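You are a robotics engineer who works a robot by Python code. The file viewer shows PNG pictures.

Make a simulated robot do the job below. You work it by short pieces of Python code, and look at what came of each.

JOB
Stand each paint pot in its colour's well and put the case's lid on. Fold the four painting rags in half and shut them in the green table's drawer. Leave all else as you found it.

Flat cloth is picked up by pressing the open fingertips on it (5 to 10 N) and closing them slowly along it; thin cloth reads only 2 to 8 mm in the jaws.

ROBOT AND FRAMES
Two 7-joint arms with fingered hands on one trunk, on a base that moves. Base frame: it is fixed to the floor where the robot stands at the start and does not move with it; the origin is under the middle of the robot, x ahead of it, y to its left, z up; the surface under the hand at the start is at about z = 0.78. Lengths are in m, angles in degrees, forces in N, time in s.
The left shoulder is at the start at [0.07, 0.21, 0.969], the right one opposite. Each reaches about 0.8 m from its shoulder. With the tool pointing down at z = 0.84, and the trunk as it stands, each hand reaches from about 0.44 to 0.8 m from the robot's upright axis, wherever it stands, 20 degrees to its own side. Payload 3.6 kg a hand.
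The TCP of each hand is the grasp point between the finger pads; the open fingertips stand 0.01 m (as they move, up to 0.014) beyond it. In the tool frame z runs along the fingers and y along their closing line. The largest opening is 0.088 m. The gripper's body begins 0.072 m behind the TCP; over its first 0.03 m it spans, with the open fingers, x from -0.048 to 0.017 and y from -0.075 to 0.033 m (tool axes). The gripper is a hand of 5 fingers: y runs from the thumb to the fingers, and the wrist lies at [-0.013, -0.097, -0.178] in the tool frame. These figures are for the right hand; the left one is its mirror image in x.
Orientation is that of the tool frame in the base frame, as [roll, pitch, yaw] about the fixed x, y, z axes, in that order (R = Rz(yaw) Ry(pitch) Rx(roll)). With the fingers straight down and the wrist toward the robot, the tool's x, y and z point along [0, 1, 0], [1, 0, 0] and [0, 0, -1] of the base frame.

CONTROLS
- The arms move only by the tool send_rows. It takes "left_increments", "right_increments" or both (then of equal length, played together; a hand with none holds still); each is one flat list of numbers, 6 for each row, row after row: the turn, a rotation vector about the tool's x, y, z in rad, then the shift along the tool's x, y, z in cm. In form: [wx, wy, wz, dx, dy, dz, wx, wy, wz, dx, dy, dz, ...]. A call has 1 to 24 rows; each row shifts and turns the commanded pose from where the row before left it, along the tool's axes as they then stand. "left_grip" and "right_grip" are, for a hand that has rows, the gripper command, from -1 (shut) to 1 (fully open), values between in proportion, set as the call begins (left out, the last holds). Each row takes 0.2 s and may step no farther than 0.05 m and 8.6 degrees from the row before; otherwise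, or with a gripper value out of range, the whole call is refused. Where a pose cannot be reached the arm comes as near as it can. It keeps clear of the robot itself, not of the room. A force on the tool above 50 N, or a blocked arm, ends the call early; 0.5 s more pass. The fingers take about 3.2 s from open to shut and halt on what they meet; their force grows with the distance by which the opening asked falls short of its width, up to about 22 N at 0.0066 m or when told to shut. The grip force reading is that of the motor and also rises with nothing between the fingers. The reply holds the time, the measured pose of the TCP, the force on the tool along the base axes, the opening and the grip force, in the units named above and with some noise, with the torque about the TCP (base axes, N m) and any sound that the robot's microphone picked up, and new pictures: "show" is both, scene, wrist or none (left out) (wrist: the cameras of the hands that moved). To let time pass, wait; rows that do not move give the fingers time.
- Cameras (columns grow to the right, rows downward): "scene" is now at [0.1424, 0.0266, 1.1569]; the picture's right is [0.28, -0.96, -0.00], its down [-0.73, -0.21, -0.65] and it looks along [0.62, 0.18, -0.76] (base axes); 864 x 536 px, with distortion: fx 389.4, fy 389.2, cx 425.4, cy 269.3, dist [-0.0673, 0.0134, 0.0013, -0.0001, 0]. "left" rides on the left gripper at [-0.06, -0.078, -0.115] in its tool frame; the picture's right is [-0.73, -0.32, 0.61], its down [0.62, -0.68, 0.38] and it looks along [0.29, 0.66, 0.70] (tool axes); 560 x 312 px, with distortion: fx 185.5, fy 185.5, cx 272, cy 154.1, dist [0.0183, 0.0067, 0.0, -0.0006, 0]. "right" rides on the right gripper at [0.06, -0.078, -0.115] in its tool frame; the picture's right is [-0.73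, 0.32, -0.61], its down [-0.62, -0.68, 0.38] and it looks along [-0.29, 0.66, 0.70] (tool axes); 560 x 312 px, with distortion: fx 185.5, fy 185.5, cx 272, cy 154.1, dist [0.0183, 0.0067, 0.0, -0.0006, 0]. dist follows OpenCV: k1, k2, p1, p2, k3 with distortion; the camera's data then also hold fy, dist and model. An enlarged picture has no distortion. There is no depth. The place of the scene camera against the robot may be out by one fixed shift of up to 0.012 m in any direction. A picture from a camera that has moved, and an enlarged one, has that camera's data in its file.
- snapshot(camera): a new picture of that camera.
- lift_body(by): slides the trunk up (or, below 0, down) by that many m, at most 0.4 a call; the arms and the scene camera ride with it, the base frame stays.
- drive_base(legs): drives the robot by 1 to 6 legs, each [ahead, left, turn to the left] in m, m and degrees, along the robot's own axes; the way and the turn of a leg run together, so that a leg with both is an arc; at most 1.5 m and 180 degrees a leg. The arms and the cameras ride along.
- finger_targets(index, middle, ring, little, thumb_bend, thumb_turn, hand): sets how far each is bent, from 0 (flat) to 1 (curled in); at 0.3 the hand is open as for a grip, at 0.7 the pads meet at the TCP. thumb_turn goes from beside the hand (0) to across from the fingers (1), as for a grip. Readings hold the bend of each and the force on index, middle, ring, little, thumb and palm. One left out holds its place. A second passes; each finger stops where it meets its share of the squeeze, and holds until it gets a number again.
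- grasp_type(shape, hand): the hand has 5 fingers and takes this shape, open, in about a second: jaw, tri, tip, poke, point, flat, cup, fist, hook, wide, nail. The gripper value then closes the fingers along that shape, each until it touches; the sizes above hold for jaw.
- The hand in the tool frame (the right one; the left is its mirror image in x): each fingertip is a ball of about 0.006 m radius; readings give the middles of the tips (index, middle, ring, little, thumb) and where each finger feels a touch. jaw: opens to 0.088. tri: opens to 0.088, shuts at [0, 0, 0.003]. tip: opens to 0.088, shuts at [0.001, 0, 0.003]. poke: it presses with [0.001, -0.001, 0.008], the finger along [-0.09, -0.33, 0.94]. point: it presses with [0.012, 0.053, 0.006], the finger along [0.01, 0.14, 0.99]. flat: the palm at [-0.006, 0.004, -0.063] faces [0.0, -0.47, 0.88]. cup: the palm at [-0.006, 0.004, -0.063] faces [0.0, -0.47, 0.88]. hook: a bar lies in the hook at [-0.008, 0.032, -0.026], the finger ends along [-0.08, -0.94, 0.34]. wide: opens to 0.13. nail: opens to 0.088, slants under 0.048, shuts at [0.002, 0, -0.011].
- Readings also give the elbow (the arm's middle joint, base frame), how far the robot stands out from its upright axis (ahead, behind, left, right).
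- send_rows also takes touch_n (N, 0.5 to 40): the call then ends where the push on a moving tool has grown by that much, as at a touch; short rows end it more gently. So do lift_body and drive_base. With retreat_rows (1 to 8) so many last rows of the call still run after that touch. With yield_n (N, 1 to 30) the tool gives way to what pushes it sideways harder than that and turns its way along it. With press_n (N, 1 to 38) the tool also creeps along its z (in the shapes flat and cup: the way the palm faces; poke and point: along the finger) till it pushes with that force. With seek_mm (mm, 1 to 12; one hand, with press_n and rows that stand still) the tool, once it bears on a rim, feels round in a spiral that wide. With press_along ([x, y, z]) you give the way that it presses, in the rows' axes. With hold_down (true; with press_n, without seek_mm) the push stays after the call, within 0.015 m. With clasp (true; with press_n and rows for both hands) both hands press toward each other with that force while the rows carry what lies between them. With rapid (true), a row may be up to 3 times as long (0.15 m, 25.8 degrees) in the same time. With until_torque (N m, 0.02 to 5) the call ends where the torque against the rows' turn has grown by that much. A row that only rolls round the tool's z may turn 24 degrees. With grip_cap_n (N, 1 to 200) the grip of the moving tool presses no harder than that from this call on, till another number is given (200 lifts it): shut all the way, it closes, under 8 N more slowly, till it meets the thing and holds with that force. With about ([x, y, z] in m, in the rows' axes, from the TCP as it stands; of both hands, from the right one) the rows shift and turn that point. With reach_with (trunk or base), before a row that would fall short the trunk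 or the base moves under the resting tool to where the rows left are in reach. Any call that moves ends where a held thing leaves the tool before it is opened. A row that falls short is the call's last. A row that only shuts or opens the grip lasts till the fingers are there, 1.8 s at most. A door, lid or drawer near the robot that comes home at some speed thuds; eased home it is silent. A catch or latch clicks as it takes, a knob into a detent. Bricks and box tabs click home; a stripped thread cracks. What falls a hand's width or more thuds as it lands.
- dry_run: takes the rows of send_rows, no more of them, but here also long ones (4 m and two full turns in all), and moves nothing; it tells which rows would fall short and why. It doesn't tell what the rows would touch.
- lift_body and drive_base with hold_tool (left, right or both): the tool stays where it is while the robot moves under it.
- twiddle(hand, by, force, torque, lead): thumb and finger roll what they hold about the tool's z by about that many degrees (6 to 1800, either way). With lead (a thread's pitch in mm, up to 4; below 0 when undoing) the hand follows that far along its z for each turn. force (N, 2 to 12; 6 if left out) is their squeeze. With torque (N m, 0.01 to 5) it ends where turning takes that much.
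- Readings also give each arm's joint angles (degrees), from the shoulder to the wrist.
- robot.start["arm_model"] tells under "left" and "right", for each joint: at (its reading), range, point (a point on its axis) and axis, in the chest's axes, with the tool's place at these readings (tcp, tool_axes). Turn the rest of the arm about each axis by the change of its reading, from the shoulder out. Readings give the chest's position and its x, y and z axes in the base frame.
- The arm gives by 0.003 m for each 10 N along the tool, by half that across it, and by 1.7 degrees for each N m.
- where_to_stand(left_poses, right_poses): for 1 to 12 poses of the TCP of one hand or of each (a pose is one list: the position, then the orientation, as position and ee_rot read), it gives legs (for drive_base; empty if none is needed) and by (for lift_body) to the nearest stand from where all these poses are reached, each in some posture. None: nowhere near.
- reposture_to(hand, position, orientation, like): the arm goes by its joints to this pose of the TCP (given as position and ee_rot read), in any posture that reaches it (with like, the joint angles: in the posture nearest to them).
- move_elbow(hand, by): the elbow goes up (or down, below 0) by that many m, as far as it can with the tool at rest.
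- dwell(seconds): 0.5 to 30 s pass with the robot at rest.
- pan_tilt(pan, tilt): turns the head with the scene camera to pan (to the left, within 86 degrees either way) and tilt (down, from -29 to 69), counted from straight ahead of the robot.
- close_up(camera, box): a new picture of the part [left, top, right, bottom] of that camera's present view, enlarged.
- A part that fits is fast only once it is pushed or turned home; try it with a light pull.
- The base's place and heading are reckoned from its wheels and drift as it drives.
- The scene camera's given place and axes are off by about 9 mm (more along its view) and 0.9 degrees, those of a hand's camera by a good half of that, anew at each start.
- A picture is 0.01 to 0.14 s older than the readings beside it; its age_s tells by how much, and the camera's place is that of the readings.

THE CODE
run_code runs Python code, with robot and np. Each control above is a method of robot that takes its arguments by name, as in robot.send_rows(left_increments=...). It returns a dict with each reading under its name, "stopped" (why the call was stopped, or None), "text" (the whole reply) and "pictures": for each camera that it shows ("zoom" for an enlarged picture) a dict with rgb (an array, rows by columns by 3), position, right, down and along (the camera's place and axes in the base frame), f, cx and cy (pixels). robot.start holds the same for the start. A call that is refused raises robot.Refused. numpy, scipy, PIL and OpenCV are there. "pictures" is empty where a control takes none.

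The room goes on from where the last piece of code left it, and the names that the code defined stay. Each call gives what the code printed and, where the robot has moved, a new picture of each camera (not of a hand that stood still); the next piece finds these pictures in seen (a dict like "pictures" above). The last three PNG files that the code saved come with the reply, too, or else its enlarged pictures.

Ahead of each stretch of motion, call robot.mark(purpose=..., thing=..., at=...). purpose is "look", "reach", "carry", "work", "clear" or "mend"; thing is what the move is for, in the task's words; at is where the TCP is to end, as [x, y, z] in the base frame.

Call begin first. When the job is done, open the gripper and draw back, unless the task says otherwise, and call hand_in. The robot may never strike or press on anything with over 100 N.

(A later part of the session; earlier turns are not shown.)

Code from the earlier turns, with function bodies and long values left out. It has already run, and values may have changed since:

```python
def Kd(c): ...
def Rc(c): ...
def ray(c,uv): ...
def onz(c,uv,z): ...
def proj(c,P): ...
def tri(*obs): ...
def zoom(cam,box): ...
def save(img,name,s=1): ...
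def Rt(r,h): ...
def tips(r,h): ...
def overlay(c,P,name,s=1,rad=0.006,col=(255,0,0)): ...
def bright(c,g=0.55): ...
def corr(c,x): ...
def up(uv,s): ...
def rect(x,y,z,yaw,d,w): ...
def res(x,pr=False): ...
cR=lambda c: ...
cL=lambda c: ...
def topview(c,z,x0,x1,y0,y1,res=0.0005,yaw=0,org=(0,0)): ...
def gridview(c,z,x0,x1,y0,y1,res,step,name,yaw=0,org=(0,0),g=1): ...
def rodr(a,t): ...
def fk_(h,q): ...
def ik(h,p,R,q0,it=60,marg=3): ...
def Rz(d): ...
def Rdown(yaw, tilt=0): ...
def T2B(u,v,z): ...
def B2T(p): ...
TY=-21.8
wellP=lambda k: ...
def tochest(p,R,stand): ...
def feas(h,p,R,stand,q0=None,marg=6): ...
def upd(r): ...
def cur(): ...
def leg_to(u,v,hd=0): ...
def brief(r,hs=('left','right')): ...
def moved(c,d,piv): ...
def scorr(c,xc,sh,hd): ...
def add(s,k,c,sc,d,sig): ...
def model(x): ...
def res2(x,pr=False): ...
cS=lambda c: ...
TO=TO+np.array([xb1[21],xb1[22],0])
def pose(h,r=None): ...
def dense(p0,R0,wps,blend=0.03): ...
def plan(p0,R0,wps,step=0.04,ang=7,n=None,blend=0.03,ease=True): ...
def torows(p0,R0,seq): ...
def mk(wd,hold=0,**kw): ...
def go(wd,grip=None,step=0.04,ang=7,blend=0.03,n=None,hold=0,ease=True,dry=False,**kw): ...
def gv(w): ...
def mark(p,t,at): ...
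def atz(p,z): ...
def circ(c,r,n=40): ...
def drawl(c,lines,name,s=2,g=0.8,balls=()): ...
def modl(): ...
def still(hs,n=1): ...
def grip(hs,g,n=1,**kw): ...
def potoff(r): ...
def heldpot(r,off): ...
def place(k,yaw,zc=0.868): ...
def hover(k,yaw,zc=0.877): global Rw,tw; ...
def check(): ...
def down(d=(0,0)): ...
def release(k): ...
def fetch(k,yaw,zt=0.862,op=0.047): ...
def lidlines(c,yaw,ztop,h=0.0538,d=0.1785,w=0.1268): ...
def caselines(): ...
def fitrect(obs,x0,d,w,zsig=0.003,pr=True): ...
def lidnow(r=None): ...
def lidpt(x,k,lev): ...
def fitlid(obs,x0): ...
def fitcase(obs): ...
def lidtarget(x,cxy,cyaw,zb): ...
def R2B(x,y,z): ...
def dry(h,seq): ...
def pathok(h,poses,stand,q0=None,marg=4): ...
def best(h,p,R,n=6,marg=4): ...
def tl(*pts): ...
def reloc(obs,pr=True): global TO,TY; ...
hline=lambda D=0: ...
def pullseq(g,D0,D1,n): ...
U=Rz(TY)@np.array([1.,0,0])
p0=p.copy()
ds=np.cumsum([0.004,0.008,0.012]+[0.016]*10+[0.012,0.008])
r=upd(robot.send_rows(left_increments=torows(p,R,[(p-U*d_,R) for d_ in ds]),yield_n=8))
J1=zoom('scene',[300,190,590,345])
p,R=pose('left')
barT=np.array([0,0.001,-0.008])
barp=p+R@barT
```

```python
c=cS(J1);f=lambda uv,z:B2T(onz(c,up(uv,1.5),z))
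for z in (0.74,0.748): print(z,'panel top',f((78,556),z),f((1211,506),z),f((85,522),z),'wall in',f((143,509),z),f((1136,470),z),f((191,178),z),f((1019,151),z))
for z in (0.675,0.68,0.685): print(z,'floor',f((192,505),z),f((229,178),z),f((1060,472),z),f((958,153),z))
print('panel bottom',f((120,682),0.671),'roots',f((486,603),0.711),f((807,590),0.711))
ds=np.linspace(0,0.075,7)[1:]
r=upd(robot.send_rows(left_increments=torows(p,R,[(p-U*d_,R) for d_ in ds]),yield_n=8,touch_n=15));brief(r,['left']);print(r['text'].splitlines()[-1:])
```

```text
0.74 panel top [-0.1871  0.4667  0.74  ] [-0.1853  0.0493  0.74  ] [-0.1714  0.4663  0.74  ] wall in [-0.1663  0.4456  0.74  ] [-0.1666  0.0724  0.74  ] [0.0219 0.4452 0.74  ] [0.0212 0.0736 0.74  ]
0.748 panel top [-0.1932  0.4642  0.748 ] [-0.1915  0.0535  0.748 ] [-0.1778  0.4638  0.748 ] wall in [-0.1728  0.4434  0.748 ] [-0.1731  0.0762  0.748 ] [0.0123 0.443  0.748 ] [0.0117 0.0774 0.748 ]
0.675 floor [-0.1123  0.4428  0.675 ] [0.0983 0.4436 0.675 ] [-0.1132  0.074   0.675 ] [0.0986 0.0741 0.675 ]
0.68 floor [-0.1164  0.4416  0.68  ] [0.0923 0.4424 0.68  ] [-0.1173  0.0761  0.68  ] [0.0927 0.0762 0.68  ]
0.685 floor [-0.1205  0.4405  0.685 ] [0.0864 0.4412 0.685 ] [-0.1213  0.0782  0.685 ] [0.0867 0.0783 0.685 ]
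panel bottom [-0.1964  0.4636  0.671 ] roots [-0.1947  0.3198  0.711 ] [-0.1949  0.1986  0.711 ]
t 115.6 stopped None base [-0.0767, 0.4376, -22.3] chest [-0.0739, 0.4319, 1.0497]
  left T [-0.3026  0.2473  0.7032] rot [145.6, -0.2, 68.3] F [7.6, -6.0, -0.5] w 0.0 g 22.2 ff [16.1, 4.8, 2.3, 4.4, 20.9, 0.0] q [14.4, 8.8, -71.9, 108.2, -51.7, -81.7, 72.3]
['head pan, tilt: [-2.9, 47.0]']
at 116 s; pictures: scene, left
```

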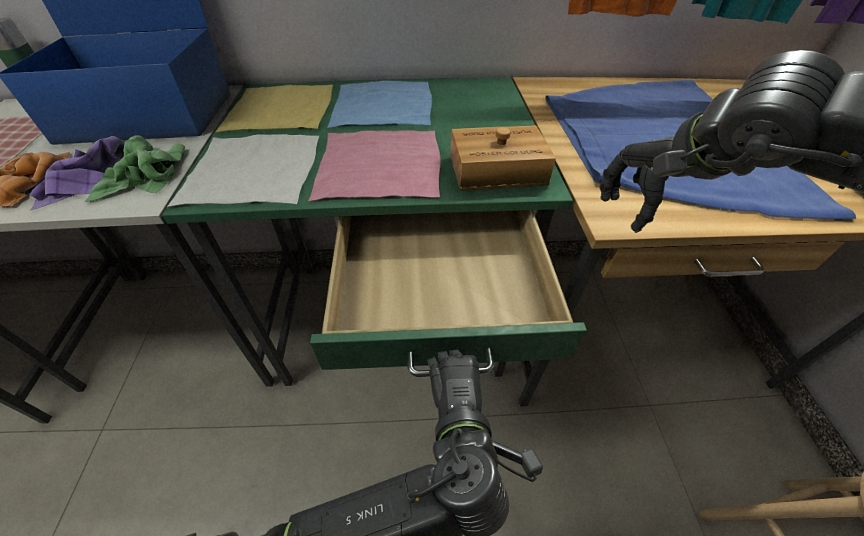

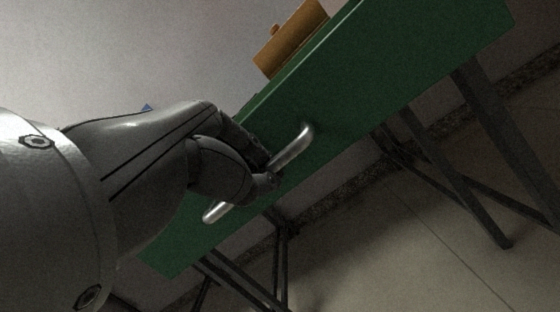

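```python
p,R=pose('left');mark('clear',"green table's drawer",p-R[:,2]*0.05)
r=grip(['left'],gv(0.026));brief(r,['left'])
upd(robot.grasp_type(shape='jaw',hand='right'))
RAG={'pink':(0.149,0.376),'white':(0.146,0.648),'blue':(0.433,0.377),'yellow':(0.432,0.648)}
def robT(): return B2T([*cur()['robot x, y, heading'][:2],0])
def robH(): return cur()['robot x, y, heading'][2]-TY
def prerel(pT,stand):
    """base-frame point that will lie at table point pT once the robot stands at stand (heading 0)"""
    x,y,h=cur()['robot x, y, heading'];return np.array([x,y,0])+Rz(h)@np.array([pT[0]-stand[0],pT[1]-stand[1],pT[2]])
print(robT(),robH())
STD=(-0.555,0.315);HS=0.096;hd=cur()['robot x, y, heading'][2]
tL=prerel((0.149,0.376+HS,0.868),STD);tR=prerel((0.149,0.376-HS,0.868),STD)
p,R=pose('left');pr,Rr=pose('right')
w={'left':[(p-R[:,2]*0.05,R,0.02),(T2B(-0.29,0.30,0.83),Rdown(hd,22),0.05),(tL,Rdown(hd))],'right':[(tR,Rdown(hd))]}
print(go(w,dry=True))
```

```text
t 118.0 stopped None base [-0.0767, 0.4376, -22.3] chest [-0.0754, 0.4328, 1.0497]
  left T [-0.3019  0.2477  0.703 ] rot [145.8, -0.5, 68.1] F [-0.8, -1.3, -0.2] w 0.0252 g 0.1 ff [0.0, 0.0, 0.0, 0.1, 0.0, 0.0] q [14.5, 8.7, -71.6, 107.9, -51.3, -81.4, 71.9]
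[-0.7219  0.3154  0.    ] -0.7328383195306678
left hand would fall short: row 4, 5, 6, 7, 8, 9, 10, 11, 12, 13 (row 4: the arm would meet the robot's body; short by 0.011 m and 1.0 degrees; another posture of the arm reaches the last pose; with reach_with the robot looks for a place from which the rows are in reach)
left fingertips at the last pose, as now bent (base frame): [[0.645, 0.307, 0.867], [0.65, 0.32, 0.867], [0.656, 0.333, 0.869], [0.662, 0.345, 0.88], [0.611, 0.327, 0.867]]
right fingertips at the last pose, as now bent (base frame): [[0.609, 0.125, 0.866], [0.603, 0.112, 0.865], [0.595, 0.1, 0.867], [0.587, 0.089, 0.881], [0.516, 0.158, 0.867]]
at 119 s; pictures: scene, right, left
```

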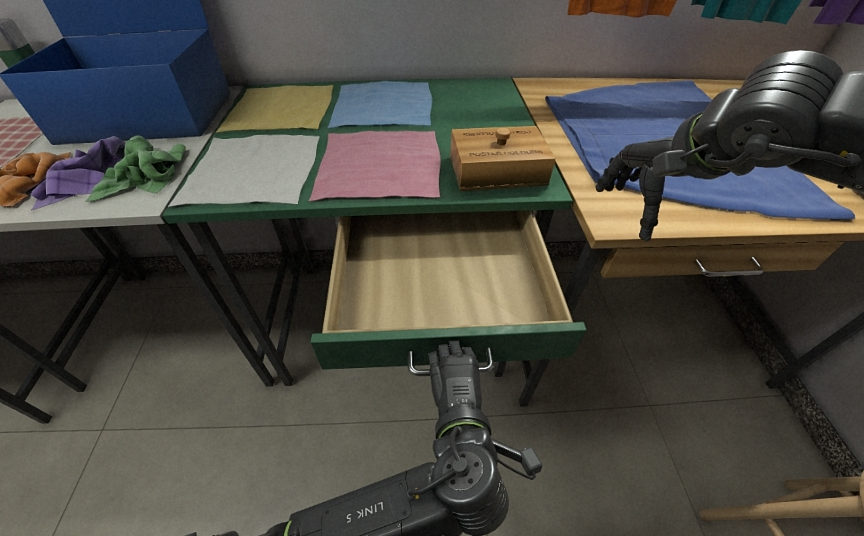

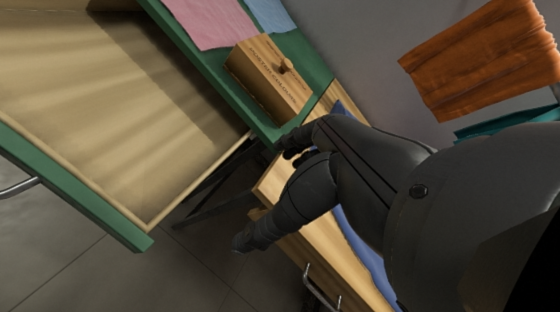

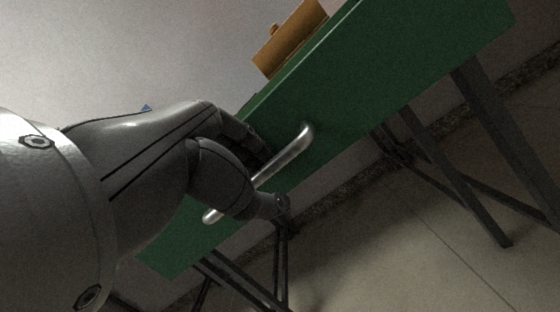

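```python
print(cur()['left_elbow'])
cands={}
for n,(b,t1,mid,t2) in enumerate([(0.03,30,(-0.325,0.27,0.80),10),(0.03,30,(-0.33,0.33,0.79),10),(0.03,30,(-0.33,0.38,0.79),20),(0.03,34,(-0.325,0.36,0.79),34),(0.03,28,(-0.32,0.25,0.79),0)]):
    cands[n]={'left':[(p-R[:,2]*b,Rdown(hd,t1),0.01),(T2B(*mid),Rdown(hd,t2),0.03),(tL,Rdown(hd))],'right':[(tR,Rdown(hd))]}
    print(n,go(cands[n],dry=True).splitlines()[0][:220])
```

```text
[0.155, 0.588, 0.755]
0 left hand would fall short: row 3, 4, 5, 6, 7, 8, 9, 10, 11, 12, 13, 14 (row 3: the arm would meet the robot's body; short by 0.01 m and 3.0 degrees; another posture of the arm reaches the last pose; with reach_with the 
1 left hand would fall short: row 4, 5, 6, 7, 8, 9, 10, 11, 12, 13, 14 (row 4: the arm would meet the robot's body; short by 0.027 m and 5.0 degrees; another posture of the arm reaches the last pose; with reach_with the ro
2 left hand would fall short: row 6, 7, 8, 9, 10, 11, 12, 13, 14 (row 6: the arm would meet the robot's body; short by 0.017 m and 1.0 degrees; another posture of the arm reaches the last pose; with reach_with the robot lo
3 left hand would fall short: row 9, 10, 11, 12, 13, 14 (row 9: the arm would meet the robot's body; short by 0.037 m and 4.0 degrees; another posture of the arm reaches the last pose; with reach_with the robot looks for a
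4 left hand would fall short: row 3, 4, 5, 6, 7, 8, 9, 10, 11, 12, 13, 14, 15, 16 (row 3: the arm would meet the robot's body; short by 0.005 m and 2.0 degrees; another posture of the arm reaches the last pose; with reach_
at 121 s; pictures: scene
```

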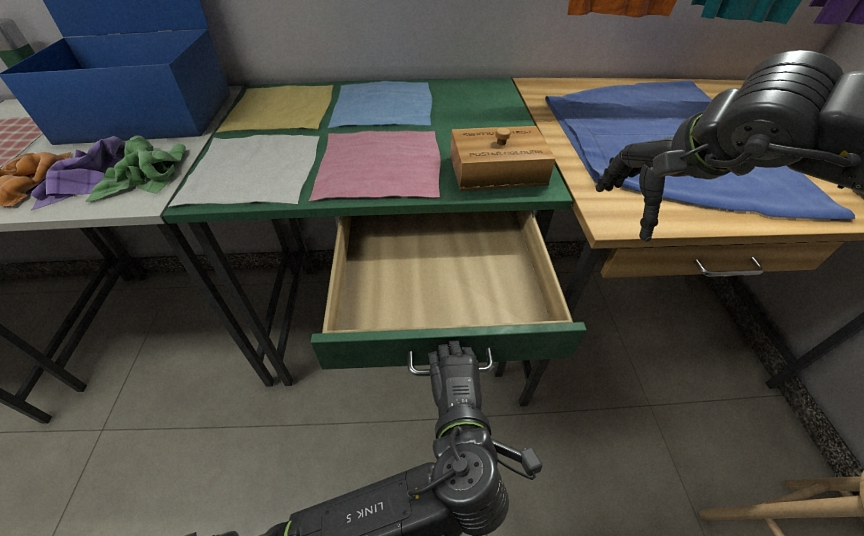

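```python
for n,(m1,t1,m2,t2) in enumerate([((-0.31,0.27,0.795),36,(-0.12,0.36,0.84),30),((-0.31,0.30,0.795),36,(-0.12,0.44,0.84),22),((-0.31,0.25,0.795),40,(-0.08,0.30,0.84),30),((-0.31,0.30,0.795),40,(-0.06,0.45,0.85),35)]):
    cands[n]={'left':[(p-R[:,2]*0.03,R,0.01),(T2B(*m1),Rdown(hd,t1),0.03),(T2B(*m2),Rdown(hd,t2),0.06),(tL,Rdown(hd))],'right':[(tR,Rdown(hd))]}
    print(n,go(cands[n],dry=True).splitlines()[0][:220])
```

```text
0 every row is in reach
1 every row is in reach
2 every row is in reach
3 every row is in reach
at 124 s; pictures: scene
```

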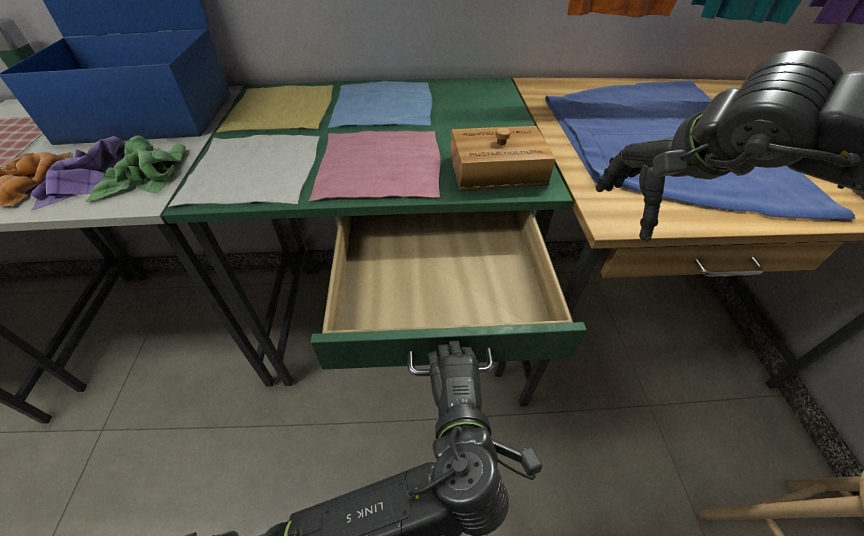

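```python
mark('reach','pink painting rag',T2B(0.149,0.376+HS,0.79))
r=go(cands[1],grip=gv(0.06));brief(r);print(r['left_elbow'],r['right_elbow'])
assert not r['stopped']
upd(robot.drive_base(legs=[leg_to(*STD)]));brief(cur());print(cur()['left_elbow'],cur()['left_fingertips'],cur()['right_fingertips'])
def tv(c,z,u0,u1,v0,v1,res,name,step=0.05,g=0.8): gridview(c,z,u0,u1,v0,v1,res,step,name,yaw=np.radians(TY),org=TO[:2],g=g)
K1=zoom('scene',[150,100,640,400]);tv(cS(K1),0.781,-0.06,0.62,-0.05,0.85,0.0008,'a.png')
```

```text
t 127.6 stopped None base [-0.0767, 0.4376, -22.3] chest [-0.0727, 0.4337, 1.0498]
  left T [-0.0213  0.465   0.8693] rot [179.8, 0.6, 68.1] F [0.1, -0.3, 0.5] w 0.0605 g 0.1 ff [0.0, 0.0, 0.1, 0.1, 0.1, 0.0] q [67.9, 21.7, -47.2, 68.7, 37.1, -79.0, 31.3]
  right T [-0.0184  0.2726  0.8677] rot [-179.8, 0.2, 67.8] F [0.1, -0.9, 0.1] w 0.0588 g 0.0 ff [0.0, 0.0, 0.1, 0.1, 0.1, 0.1] q [99.5, 7.3, -111.1, 54.4, -100.9, 55.3, -124.5]
[0.362, 0.583, 0.958] [0.186, 0.087, 1.091]
t 129.9 stopped None base [0.0765, 0.3753, -21.6] chest [0.0779, 0.3735, 1.0498]
  left T [0.1385 0.4756 0.8697] rot [179.8, 0.6, 69.0] F [0.1, -0.6, 0.4] w 0.0605 g 0.1 ff [0.1, 0.0, 0.1, 0.1, 0.0, 0.0] q [68.0, 21.7, -47.2, 68.6, 37.1, -79.0, 31.3]
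  right T [0.1443 0.2832 0.868 ] rot [-179.8, 0.2, 68.7] F [0.1, -0.1, -0.2] w 0.0588 g 0.1 ff [0.1, 0.1, 0.0, 0.0, 0.1, 0.0] q [99.5, 7.3, -111.1, 54.5, -100.9, 55.3, -124.5]
[0.51, 0.53, 0.958] [[-0.0049, 0.0364, 0.0031], [0.0089, 0.0359, 0.0028], [0.0226, 0.0366, 0.0003], [0.035, 0.0369, -0.0118], [-0.0002, -0.0363, 0.0024]] [[0.0046, 0.0355, 0.0034], [-0.0086, 0.0362, 0.0023], [-0.0233, 0.0373, 0.0], [-0.0356, 0.0369, -0.0112], [0.0001, -0.0358, 0.0024]]
at 130 s; pictures: scene, right, left, a.png
```

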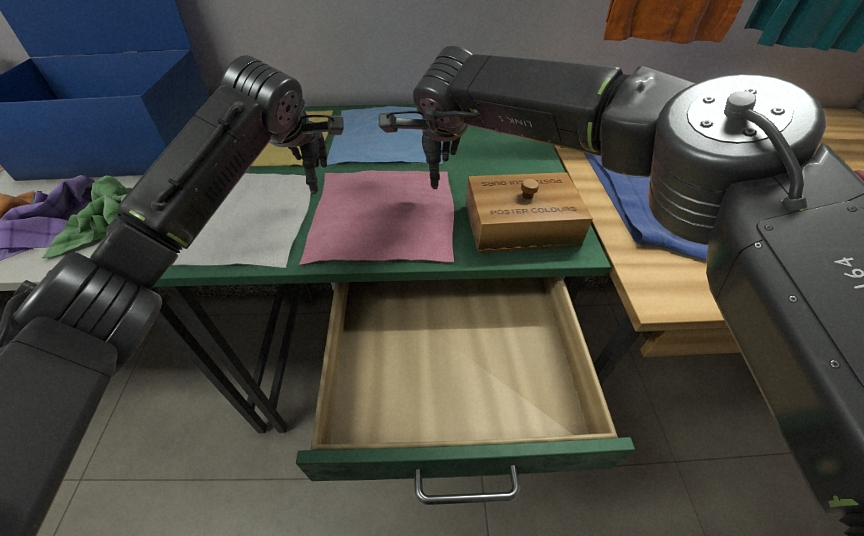

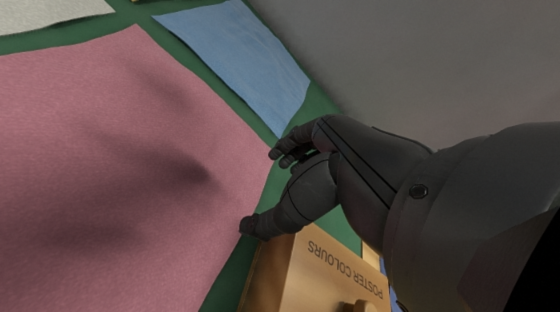

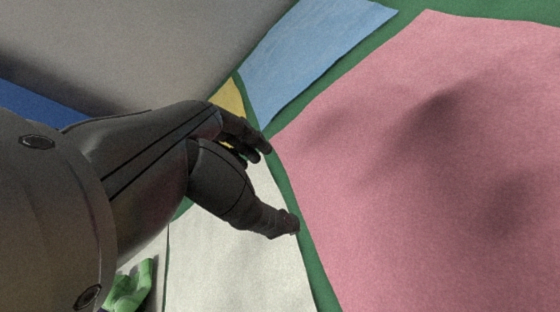

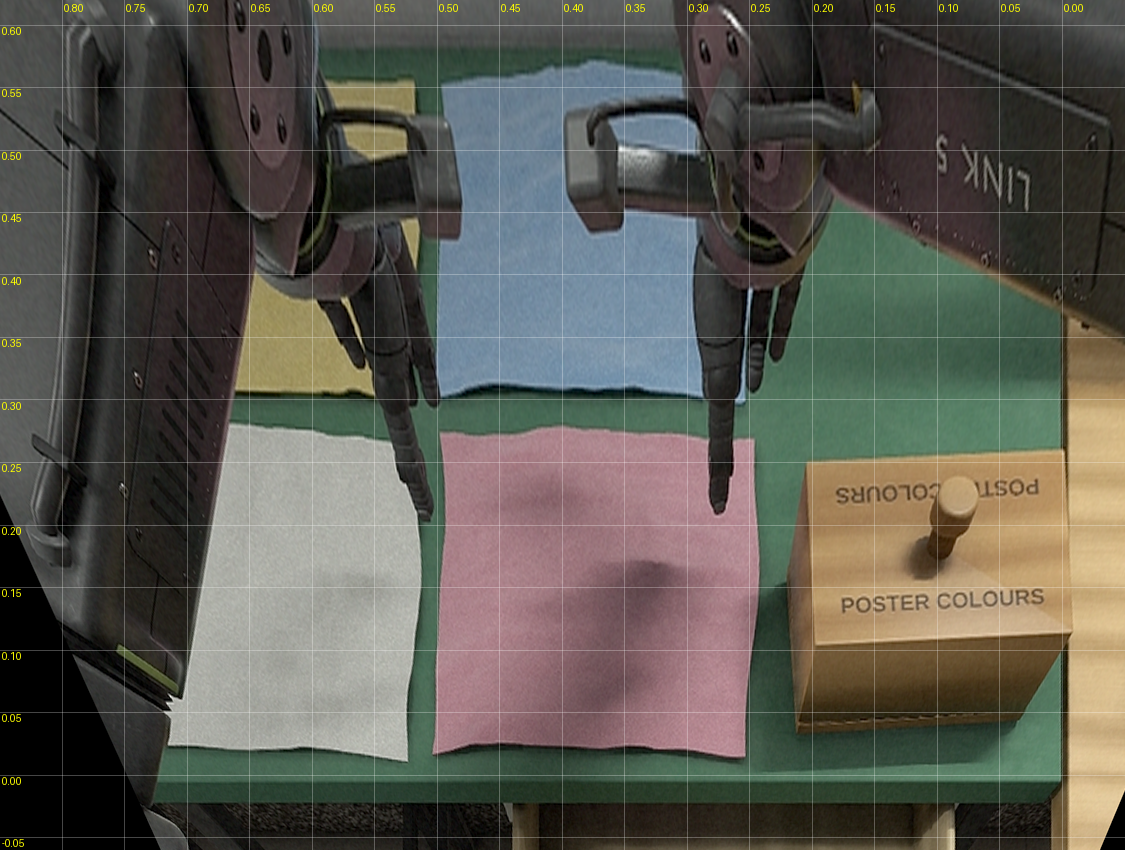

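```python
Rn=seen['right'];Ln=seen['left']
print('R cam BL',B2T(onz(cR(Rn),(136,24),0.781)),' L cam BL',B2T(onz(cL(Ln),(270,139),0.781)),'BR',B2T(onz(cL(Ln),(427,9),0.781)))
def px2T(u1,v1,res,px,py): return (u1-py*res,v1-px*res)
print([np.round(px2T(0.62,0.85,0.0008,*a),4) for a in [(441,432),(754,438),(432,754),(745,757),(1061,781)]])
tv(cR(Rn),0.781,-0.06,0.35,0.15,0.6,0.0008,'b.png');tv(cL(Ln),0.781,-0.06,0.35,0.15,0.6,0.0008,'c.png')
def both(u,vc,z,tilt=0,hs=None):
    hs=hs or HS;return {'left':(T2B(u,vc+hs,z),Rdown(TY,tilt)),'right':(T2B(u,vc-hs,z),Rdown(TY,tilt))}
def wboth(*pts):
    out={'left':[],'right':[]}
    for a in pts:
        b=both(*a[:3],**(a[4] if len(a)>4 else {}))
        for h in out: out[h].append(b[h]+((a[3],) if len(a)>3 else ()))
    return out
print(go(wboth((0.145,0.374,0.787,0),(0.145,0.374,0.93),(-0.01,0.27,0.93),(-0.01,0.27,0.81),(-0.14,0.27,0.695,0),(-0.14,0.27,0.80)),dry=True,n=24))
```

```text
R cam BL [0.2718 0.4977 0.781 ]  L cam BL [0.271 0.495 0.781] BR [0.2652 0.2474 0.781 ]
[array([0.2744, 0.4972]), array([0.2696, 0.2468]), array([0.0168, 0.5044]), array([0.0144, 0.254 ]), array([-0.0048,  0.0012])]
every row is in reach
left fingertips at the last pose, as now bent (base frame): [[0.514, 0.253, 0.797], [0.52, 0.266, 0.797], [0.526, 0.279, 0.8], [0.53, 0.29, 0.811], [0.449, 0.284, 0.797]]
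right fingertips at the last pose, as now bent (base frame): [[0.447, 0.083, 0.797], [0.442, 0.07, 0.797], [0.438, 0.057, 0.8], [0.433, 0.045, 0.811], [0.378, 0.105, 0.798]]
at 130 s; pictures: scene, b.png, c.png
```

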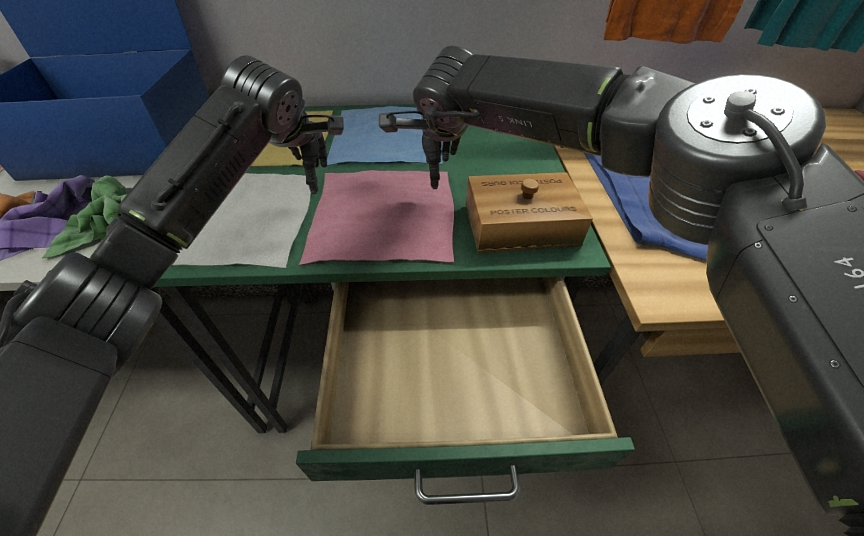

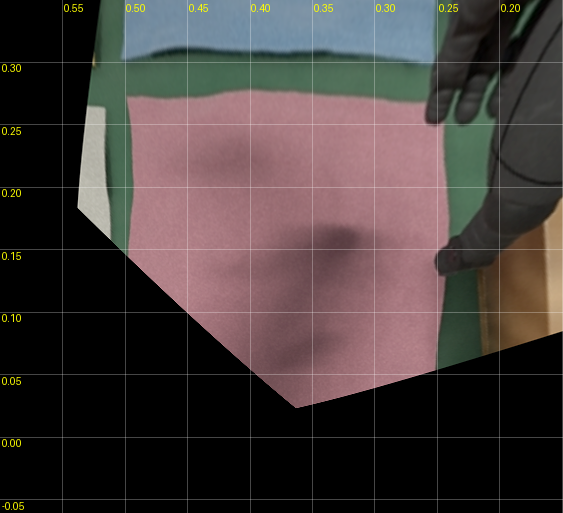

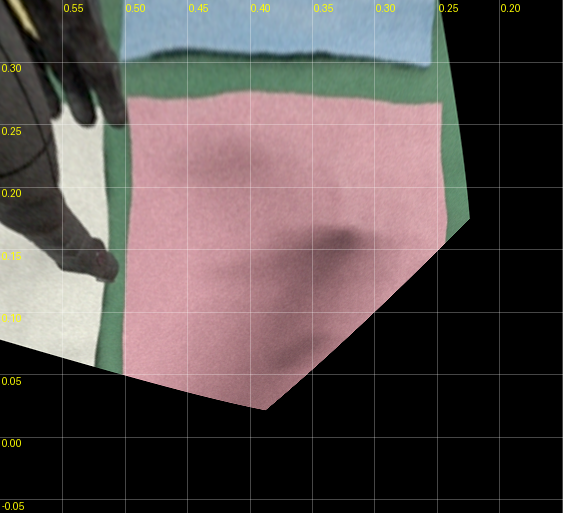

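```python
TO=TO+Rz(TY)@np.array([-0.006,-0.001,0]);HS=0.088;LR=['left','right']
def settle_on(uL,uR,vL,vR,name):
    tL=T2B(uL,vL,0.793);tR=T2B(uR,vR,0.793);mark('reach',name+' painting rag',tL)
    r=go({'left':[(tL+[0,0,0.025],Rdown(TY),0.02),(tL,Rdown(TY))],'right':[(tR+[0,0,0.025],Rdown(TY),0.02),(tR,Rdown(TY))]},step=0.025);brief(r)
    mark('work',name+' painting rag',tL-[0,0,0.005])
    r=upd(robot.send_rows(**still(LR,5),press_n=7));brief(r)
def pinch(n=13):
    r=upd(robot.send_rows(**still(LR,n),left_grip=-1,right_grip=-1,press_n=7,grip_cap_n=20));brief(r);print(r['left_fingertips'],r['right_fingertips'])
settle_on(0.150,0.1475,0.374+HS,0.374-HS,'pink')
```

```text
t 131.3 stopped None base [0.0766, 0.3753, -21.6] chest [0.0782, 0.3732, 1.0497]
  left T [0.1503 0.4622 0.7932] rot [179.9, 0.1, 68.4] F [-0.1, -0.3, 0.4] w 0.0605 g 0.0 ff [0.1, 0.0, 0.0, 0.0, 0.0, 0.1] q [63.9, 20.0, -53.3, 63.4, 35.6, -68.9, 33.8]
  right T [0.1482 0.2858 0.7932] rot [-179.7, 0.2, 68.7] F [0.0, -0.3, 0.2] w 0.0588 g 0.1 ff [0.0, 0.1, 0.0, 0.1, 0.1, 0.0] q [92.6, 5.7, -114.3, 52.5, -105.9, 49.3, -119.9]
t 133.0 stopped None base [0.0766, 0.3753, -21.6] chest [0.076, 0.3738, 1.0498]
  left T [0.1506 0.4614 0.7908] rot [179.4, 0.1, 68.4] F [0.8, 0.1, 7.9] w 0.0605 g 0.1 ff [0.0, 0.1, 0.1, 0.0, 0.0, 0.0] q [63.7, 19.7, -53.4, 62.6, 35.2, -68.0, 33.7]
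  right T [0.1478 0.2855 0.79  ] rot [179.8, 0.3, 68.7] F [1.4, -1.8, 8.9] w 0.0617 g 0.1 ff [0.0, 0.0, 0.0, 0.0, 0.0, 0.0] q [92.0, 5.5, -114.6, 52.0, -106.6, 48.7, -119.5]
at 133 s; pictures: scene, right, left
```

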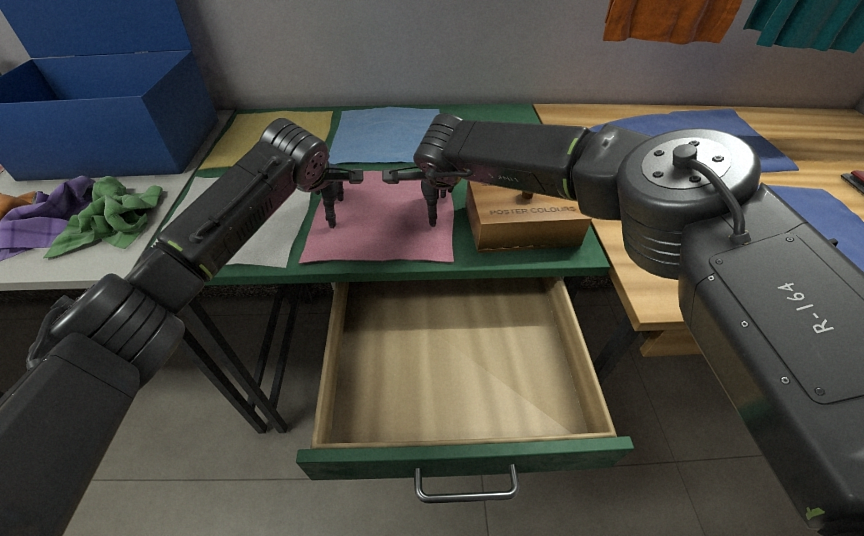

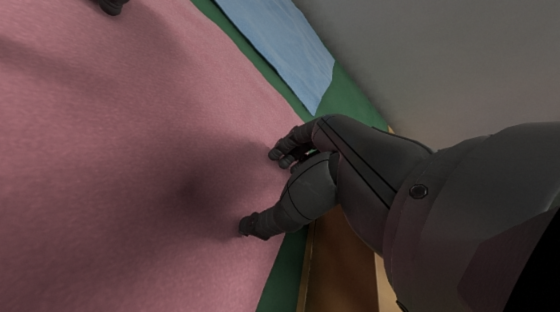

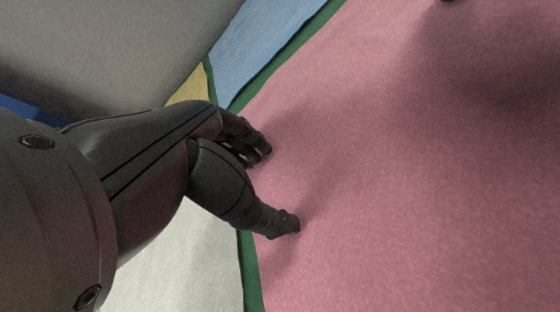

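```python
r=cur()
for h in LR: print(h,'torque T',Rz(TY).T@np.array(r[h+'_ft_torque']),r[h+'_fingertips'],[round(a[2],4) for a in tips(r,h)])
pinch()
K2=zoom('scene',[270,140,500,290]);save(bright(K2,0.8)['rgb'],'a.png',1.4)
```

```text
left torque T [ 0.1001 -0.0357  0.01  ] [[-0.0049, 0.0364, 0.0031], [0.01, 0.0358, 0.0032], [0.0226, 0.0366, 0.0003], [0.035, 0.0369, -0.0118], [0.0005, -0.0369, 0.003]] [np.float64(0.7881), np.float64(0.788), np.float64(0.7908), np.float64(0.8029), np.float64(0.7874)]
right torque T [-0.0275  0.0967 -0.06  ] [[0.0046, 0.0355, 0.0034], [-0.0086, 0.0362, 0.0023], [-0.0233, 0.0373, 0.0], [-0.0356, 0.0369, -0.0112], [0.0004, -0.0357, 0.0031]] [np.float64(0.7867), np.float64(0.7879), np.float64(0.7903), np.float64(0.8015), np.float64(0.7868)]
t 135.9 stopped stopped in row 1 (right hand): the held thing left the tool; the commanded pose is now the measured one base [0.0766, 0.3753, -21.6] chest [0.0773, 0.3735, 1.0496]
  left T [0.151  0.4613 0.7905] rot [179.5, 0.1, 68.3] F [-0.4, -0.4, 1.9] w 0.0189 g 20.1 ff [0.0, 0.0, 0.0, 0.0, 0.1, 0.1] q [63.6, 19.7, -53.3, 62.9, 35.2, -68.2, 33.7]
  right T [0.1485 0.2856 0.7901] rot [179.8, 0.2, 68.8] F [0.5, -0.1, 3.5] w 0.0126 g 0.0 ff [0.0, 0.0, 0.0, 0.0, 0.0, 0.0] q [92.2, 5.6, -114.5, 52.3, -106.6, 48.7, -119.5]
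[[-0.005, 0.0095, 0.0019], [0.0093, 0.0179, 0.0022], [0.0227, 0.0157, 0.0008], [0.0359, 0.0165, -0.0101], [-0.0031, 0.0012, -0.0034]] [[0.0052, 0.0118, 0.0033], [-0.0092, 0.0198, 0.003], [-0.0232, 0.0067, 0.0016], [-0.0356, 0.0096, -0.0093], [-0.0002, -0.0034, 0.001]]
at 136 s; pictures: scene, right, left, a.png
```

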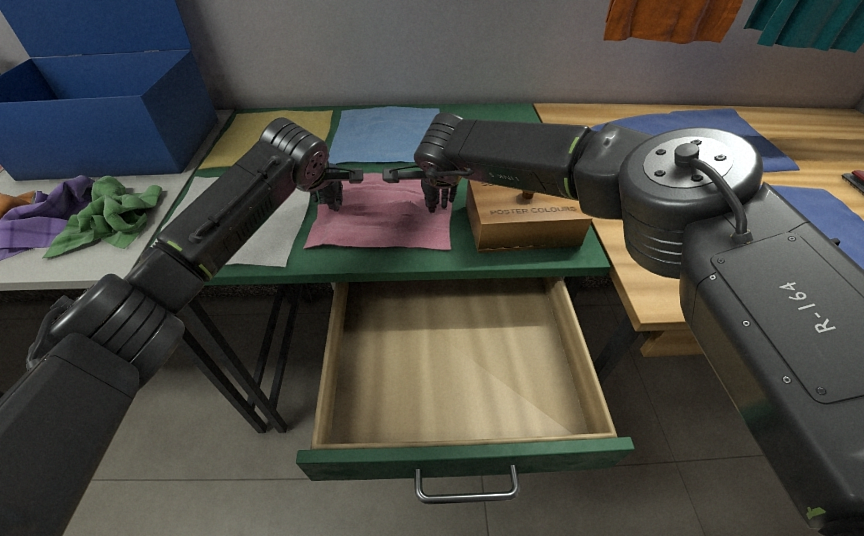

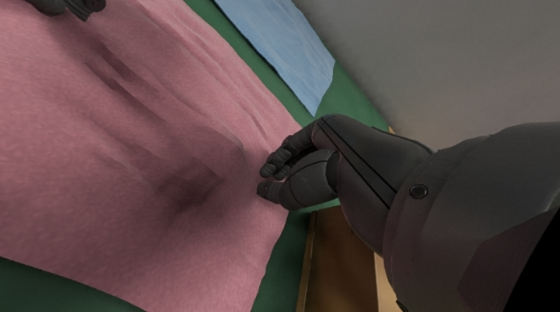

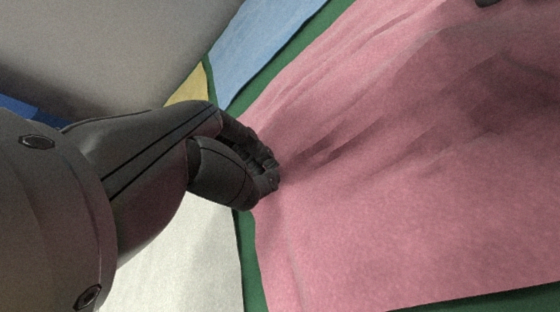

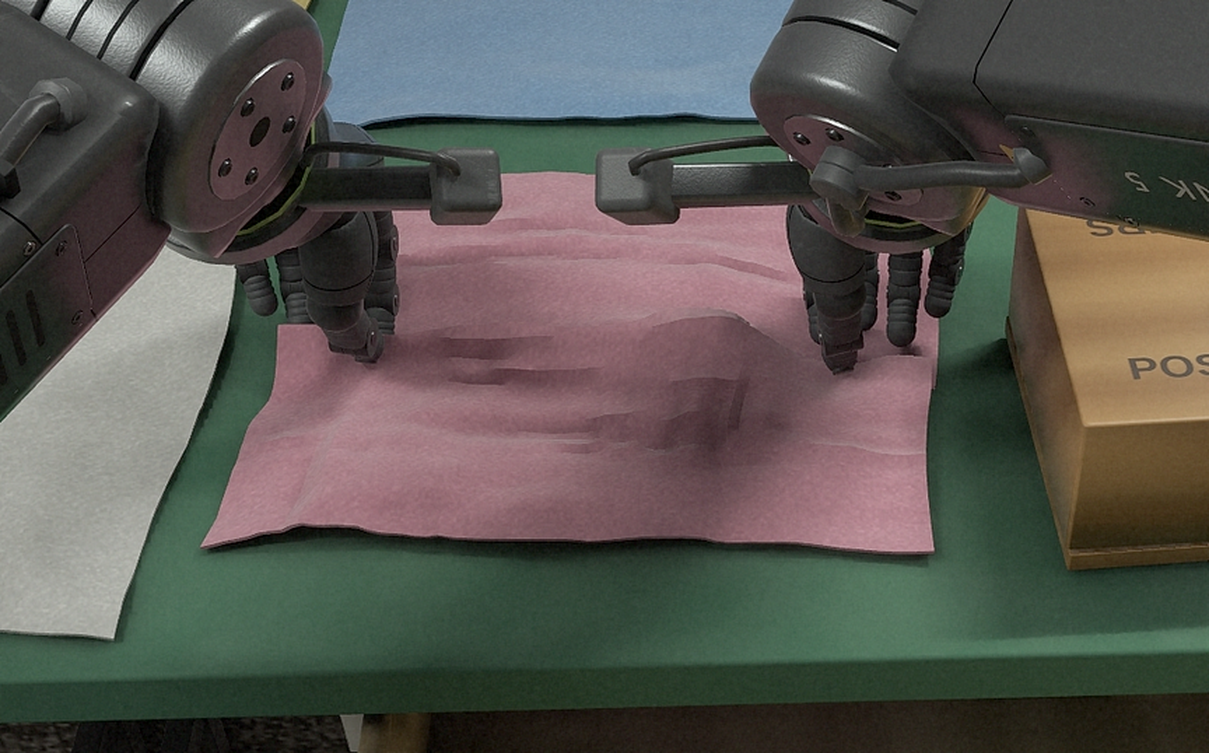

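```python
print(cur()['text'])
Ka=zoom('right',[210,120,340,240]);save(bright(Ka,0.6)['rgb'],'a.png',2)
Kb=zoom('left',[210,120,340,240]);save(bright(Kb,0.6)['rgb'],'b.png',2)
Kc=zoom('scene',[295,165,470,260]);tv(cS(Kc),0.781,0.0,0.32,0.2,0.55,0.0004,'c.png',g=0.7)
```

```text
t: 135.9
left_position: [0.7828, 0.2537, 0.7905]
left_ee_rot: [179.5, 0.1, 68.3]
left_wrist_force: [-0.4, -0.4, 1.9]
left_ft_torque: [0.01, 0.01, -0.01]
left_grip_width: 0.0189
left_grasp_force: 20.1
left_shape: jaw
left_bend: [0.68, 0.6, 0.62, 0.62, 0.81, 1.0]
left_finger forces: [0.0, 0.0, 0.0, 0.0, 0.1, 0.1]
left_fingertips: [[-0.005, 0.0095, 0.0019], [0.0093, 0.0179, 0.0022], [0.0227, 0.0157, 0.0008], [0.0359, 0.0165, -0.0101], [-0.0031, 0.0012, -0.0034]]
left_joint angles: [63.6, 19.7, -53.3, 62.9, 35.2, -68.2, 33.7]
left_elbow: [0.501, 0.52, 0.934]
right_position: [0.7159, 0.0912, 0.7901]
right_ee_rot: [179.8, 0.2, 68.8]
right_wrist_force: [0.5, -0.1, 3.5]
right_ft_torque: [-0.05, -0.02, -0.02]
right_grip_width: 0.0126
right_grasp_force: 0.0
right_shape: jaw
right_bend: [0.65, 0.57, 0.69, 0.68, 0.73, 1.0]
right_finger forces: [0.0, 0.0, 0.0, 0.0, 0.0, 0.0]
right_fingertips: [[0.0052, 0.0118, 0.0033], [-0.0092, 0.0198, 0.003], [-0.0232, 0.0067, 0.0016], [-0.0356, 0.0096, -0.0093], [-0.0002, -0.0034, 0.001]]
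right_joint angles: [92.2, 5.6, -114.5, 52.3, -106.6, 48.7, -119.5]
right_elbow: [0.348, 0.037, 1.049]
left joints allow a turn about the tool's z of: [60.0, -60.0]
right joints allow a turn about the tool's z of: [40.0, -30.0]
trunk travel left (down, up): [-0.586, 0.354]
robot x, y, heading: [0.0766, 0.3753, -21.6]
stands out: [0.76, 0.27, 0.37, 0.29]
chest position: [0.0773, 0.3735, 1.0496]
chest axes: [[0.9306, -0.366, -0.0031], [0.366, 0.9306, -0.0003], [0.003, -0.0008, 1.0]]
head pan, tilt: [-2.9, 47.0]
stopped in row 1 (right hand): the held thing left the tool; the commanded pose is now the measured one
at 136 s; pictures: a.png, b.png, c.png
```

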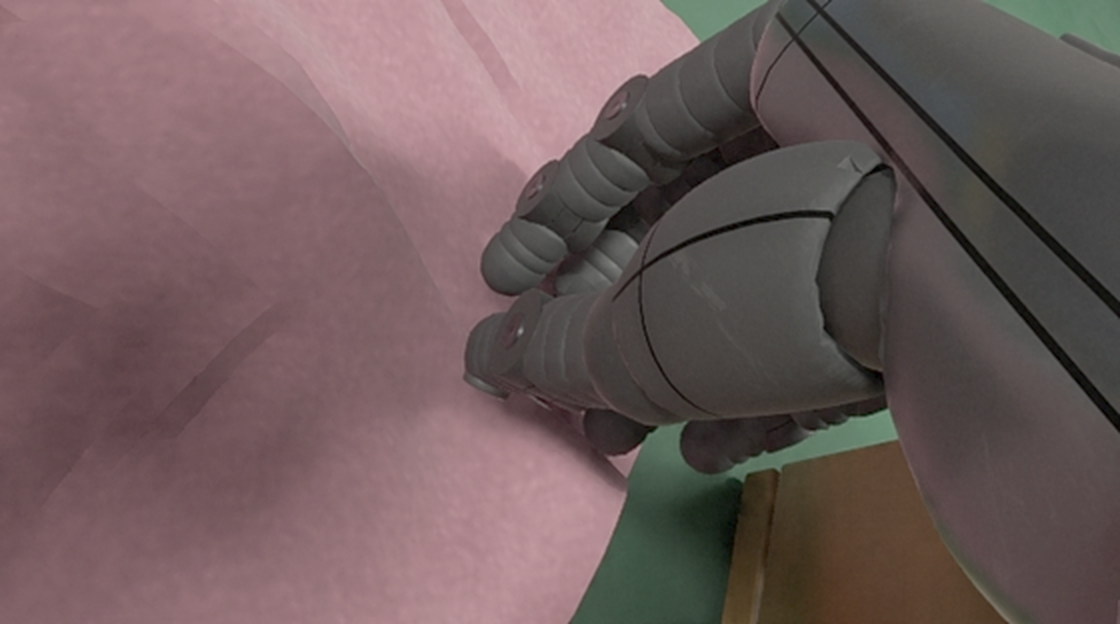

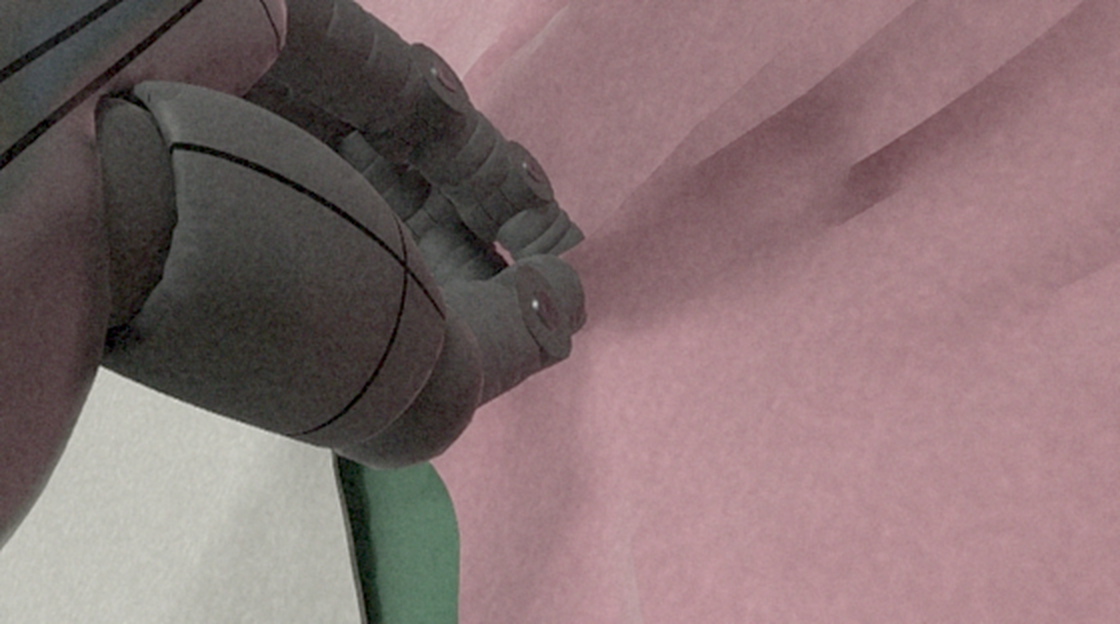

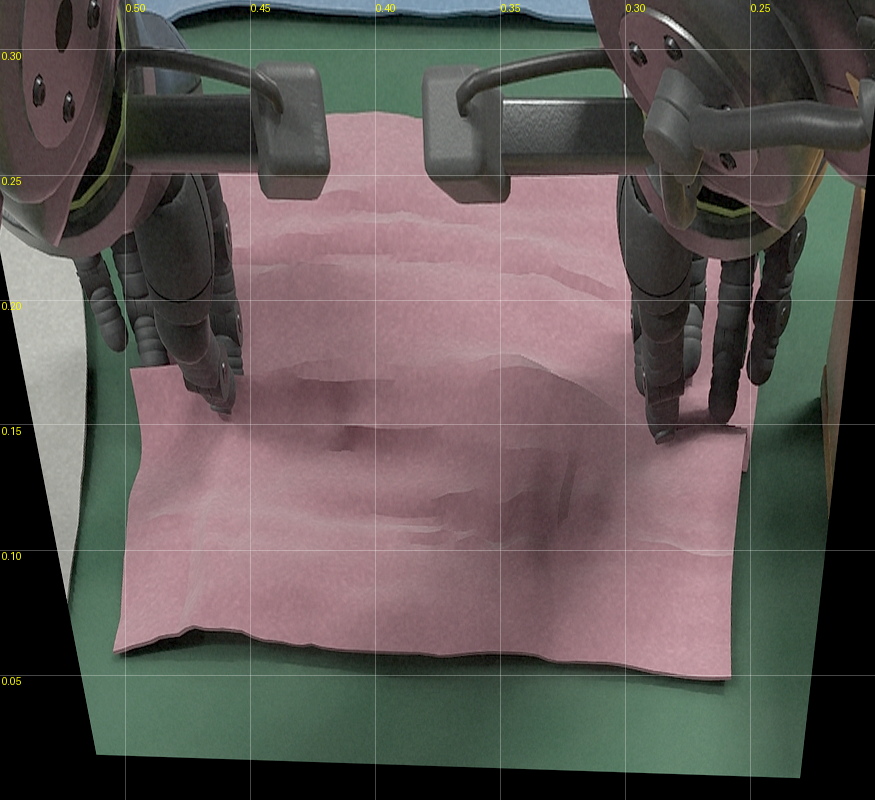

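```python
r=upd(robot.send_rows(**still(['right'],3),right_grip=-1,press_n=7,grip_cap_n=20));brief(r);print(r['left_fingertips'],r['right_fingertips'])
Ka=zoom('right',[210,120,340,240]);save(bright(Ka,0.6)['rgb'],'a.png',2)
Kc=zoom('scene',[300,175,470,255]);save(bright(Kc,0.7)['rgb'],'c.png',1.5)
```

```text
t 137.4 stopped stopped in row 3 (right hand): the held thing left the tool; the commanded pose is now the measured one base [0.0766, 0.3753, -21.6] chest [0.078, 0.3736, 1.0496]
  left T [0.1515 0.4621 0.7919] rot [179.6, 0.2, 68.4] F [0.1, 0.0, 2.2] w 0.0057 g 20.1 ff [0.0, 0.0, 0.0, 0.0, 0.0, 0.1] q [63.8, 19.8, -53.2, 63.0, 35.2, -68.5, 33.7]
  right T [0.1498 0.2861 0.7896] rot [179.9, 0.2, 68.8] F [0.4, -0.2, 0.8] w 0.0008 g 20.0 ff [0.0, 0.0, 0.0, 0.1, 0.0, 0.1] q [92.1, 5.5, -114.4, 51.9, -106.4, 48.7, -119.9]
[[-0.0091, 0.0093, 0.005], [0.0096, 0.011, 0.0014], [0.0234, 0.0069, 0.0005], [0.0351, 0.009, -0.0103], [-0.0018, 0.0041, -0.0021]] [[0.0045, 0.0092, 0.0019], [-0.0091, 0.015, 0.0027], [-0.0227, 0.0082, 0.0002], [-0.0349, 0.0096, -0.0111], [-0.0031, 0.0115, -0.0021]]
at 138 s; pictures: scene, right, left, a.png, c.png
```

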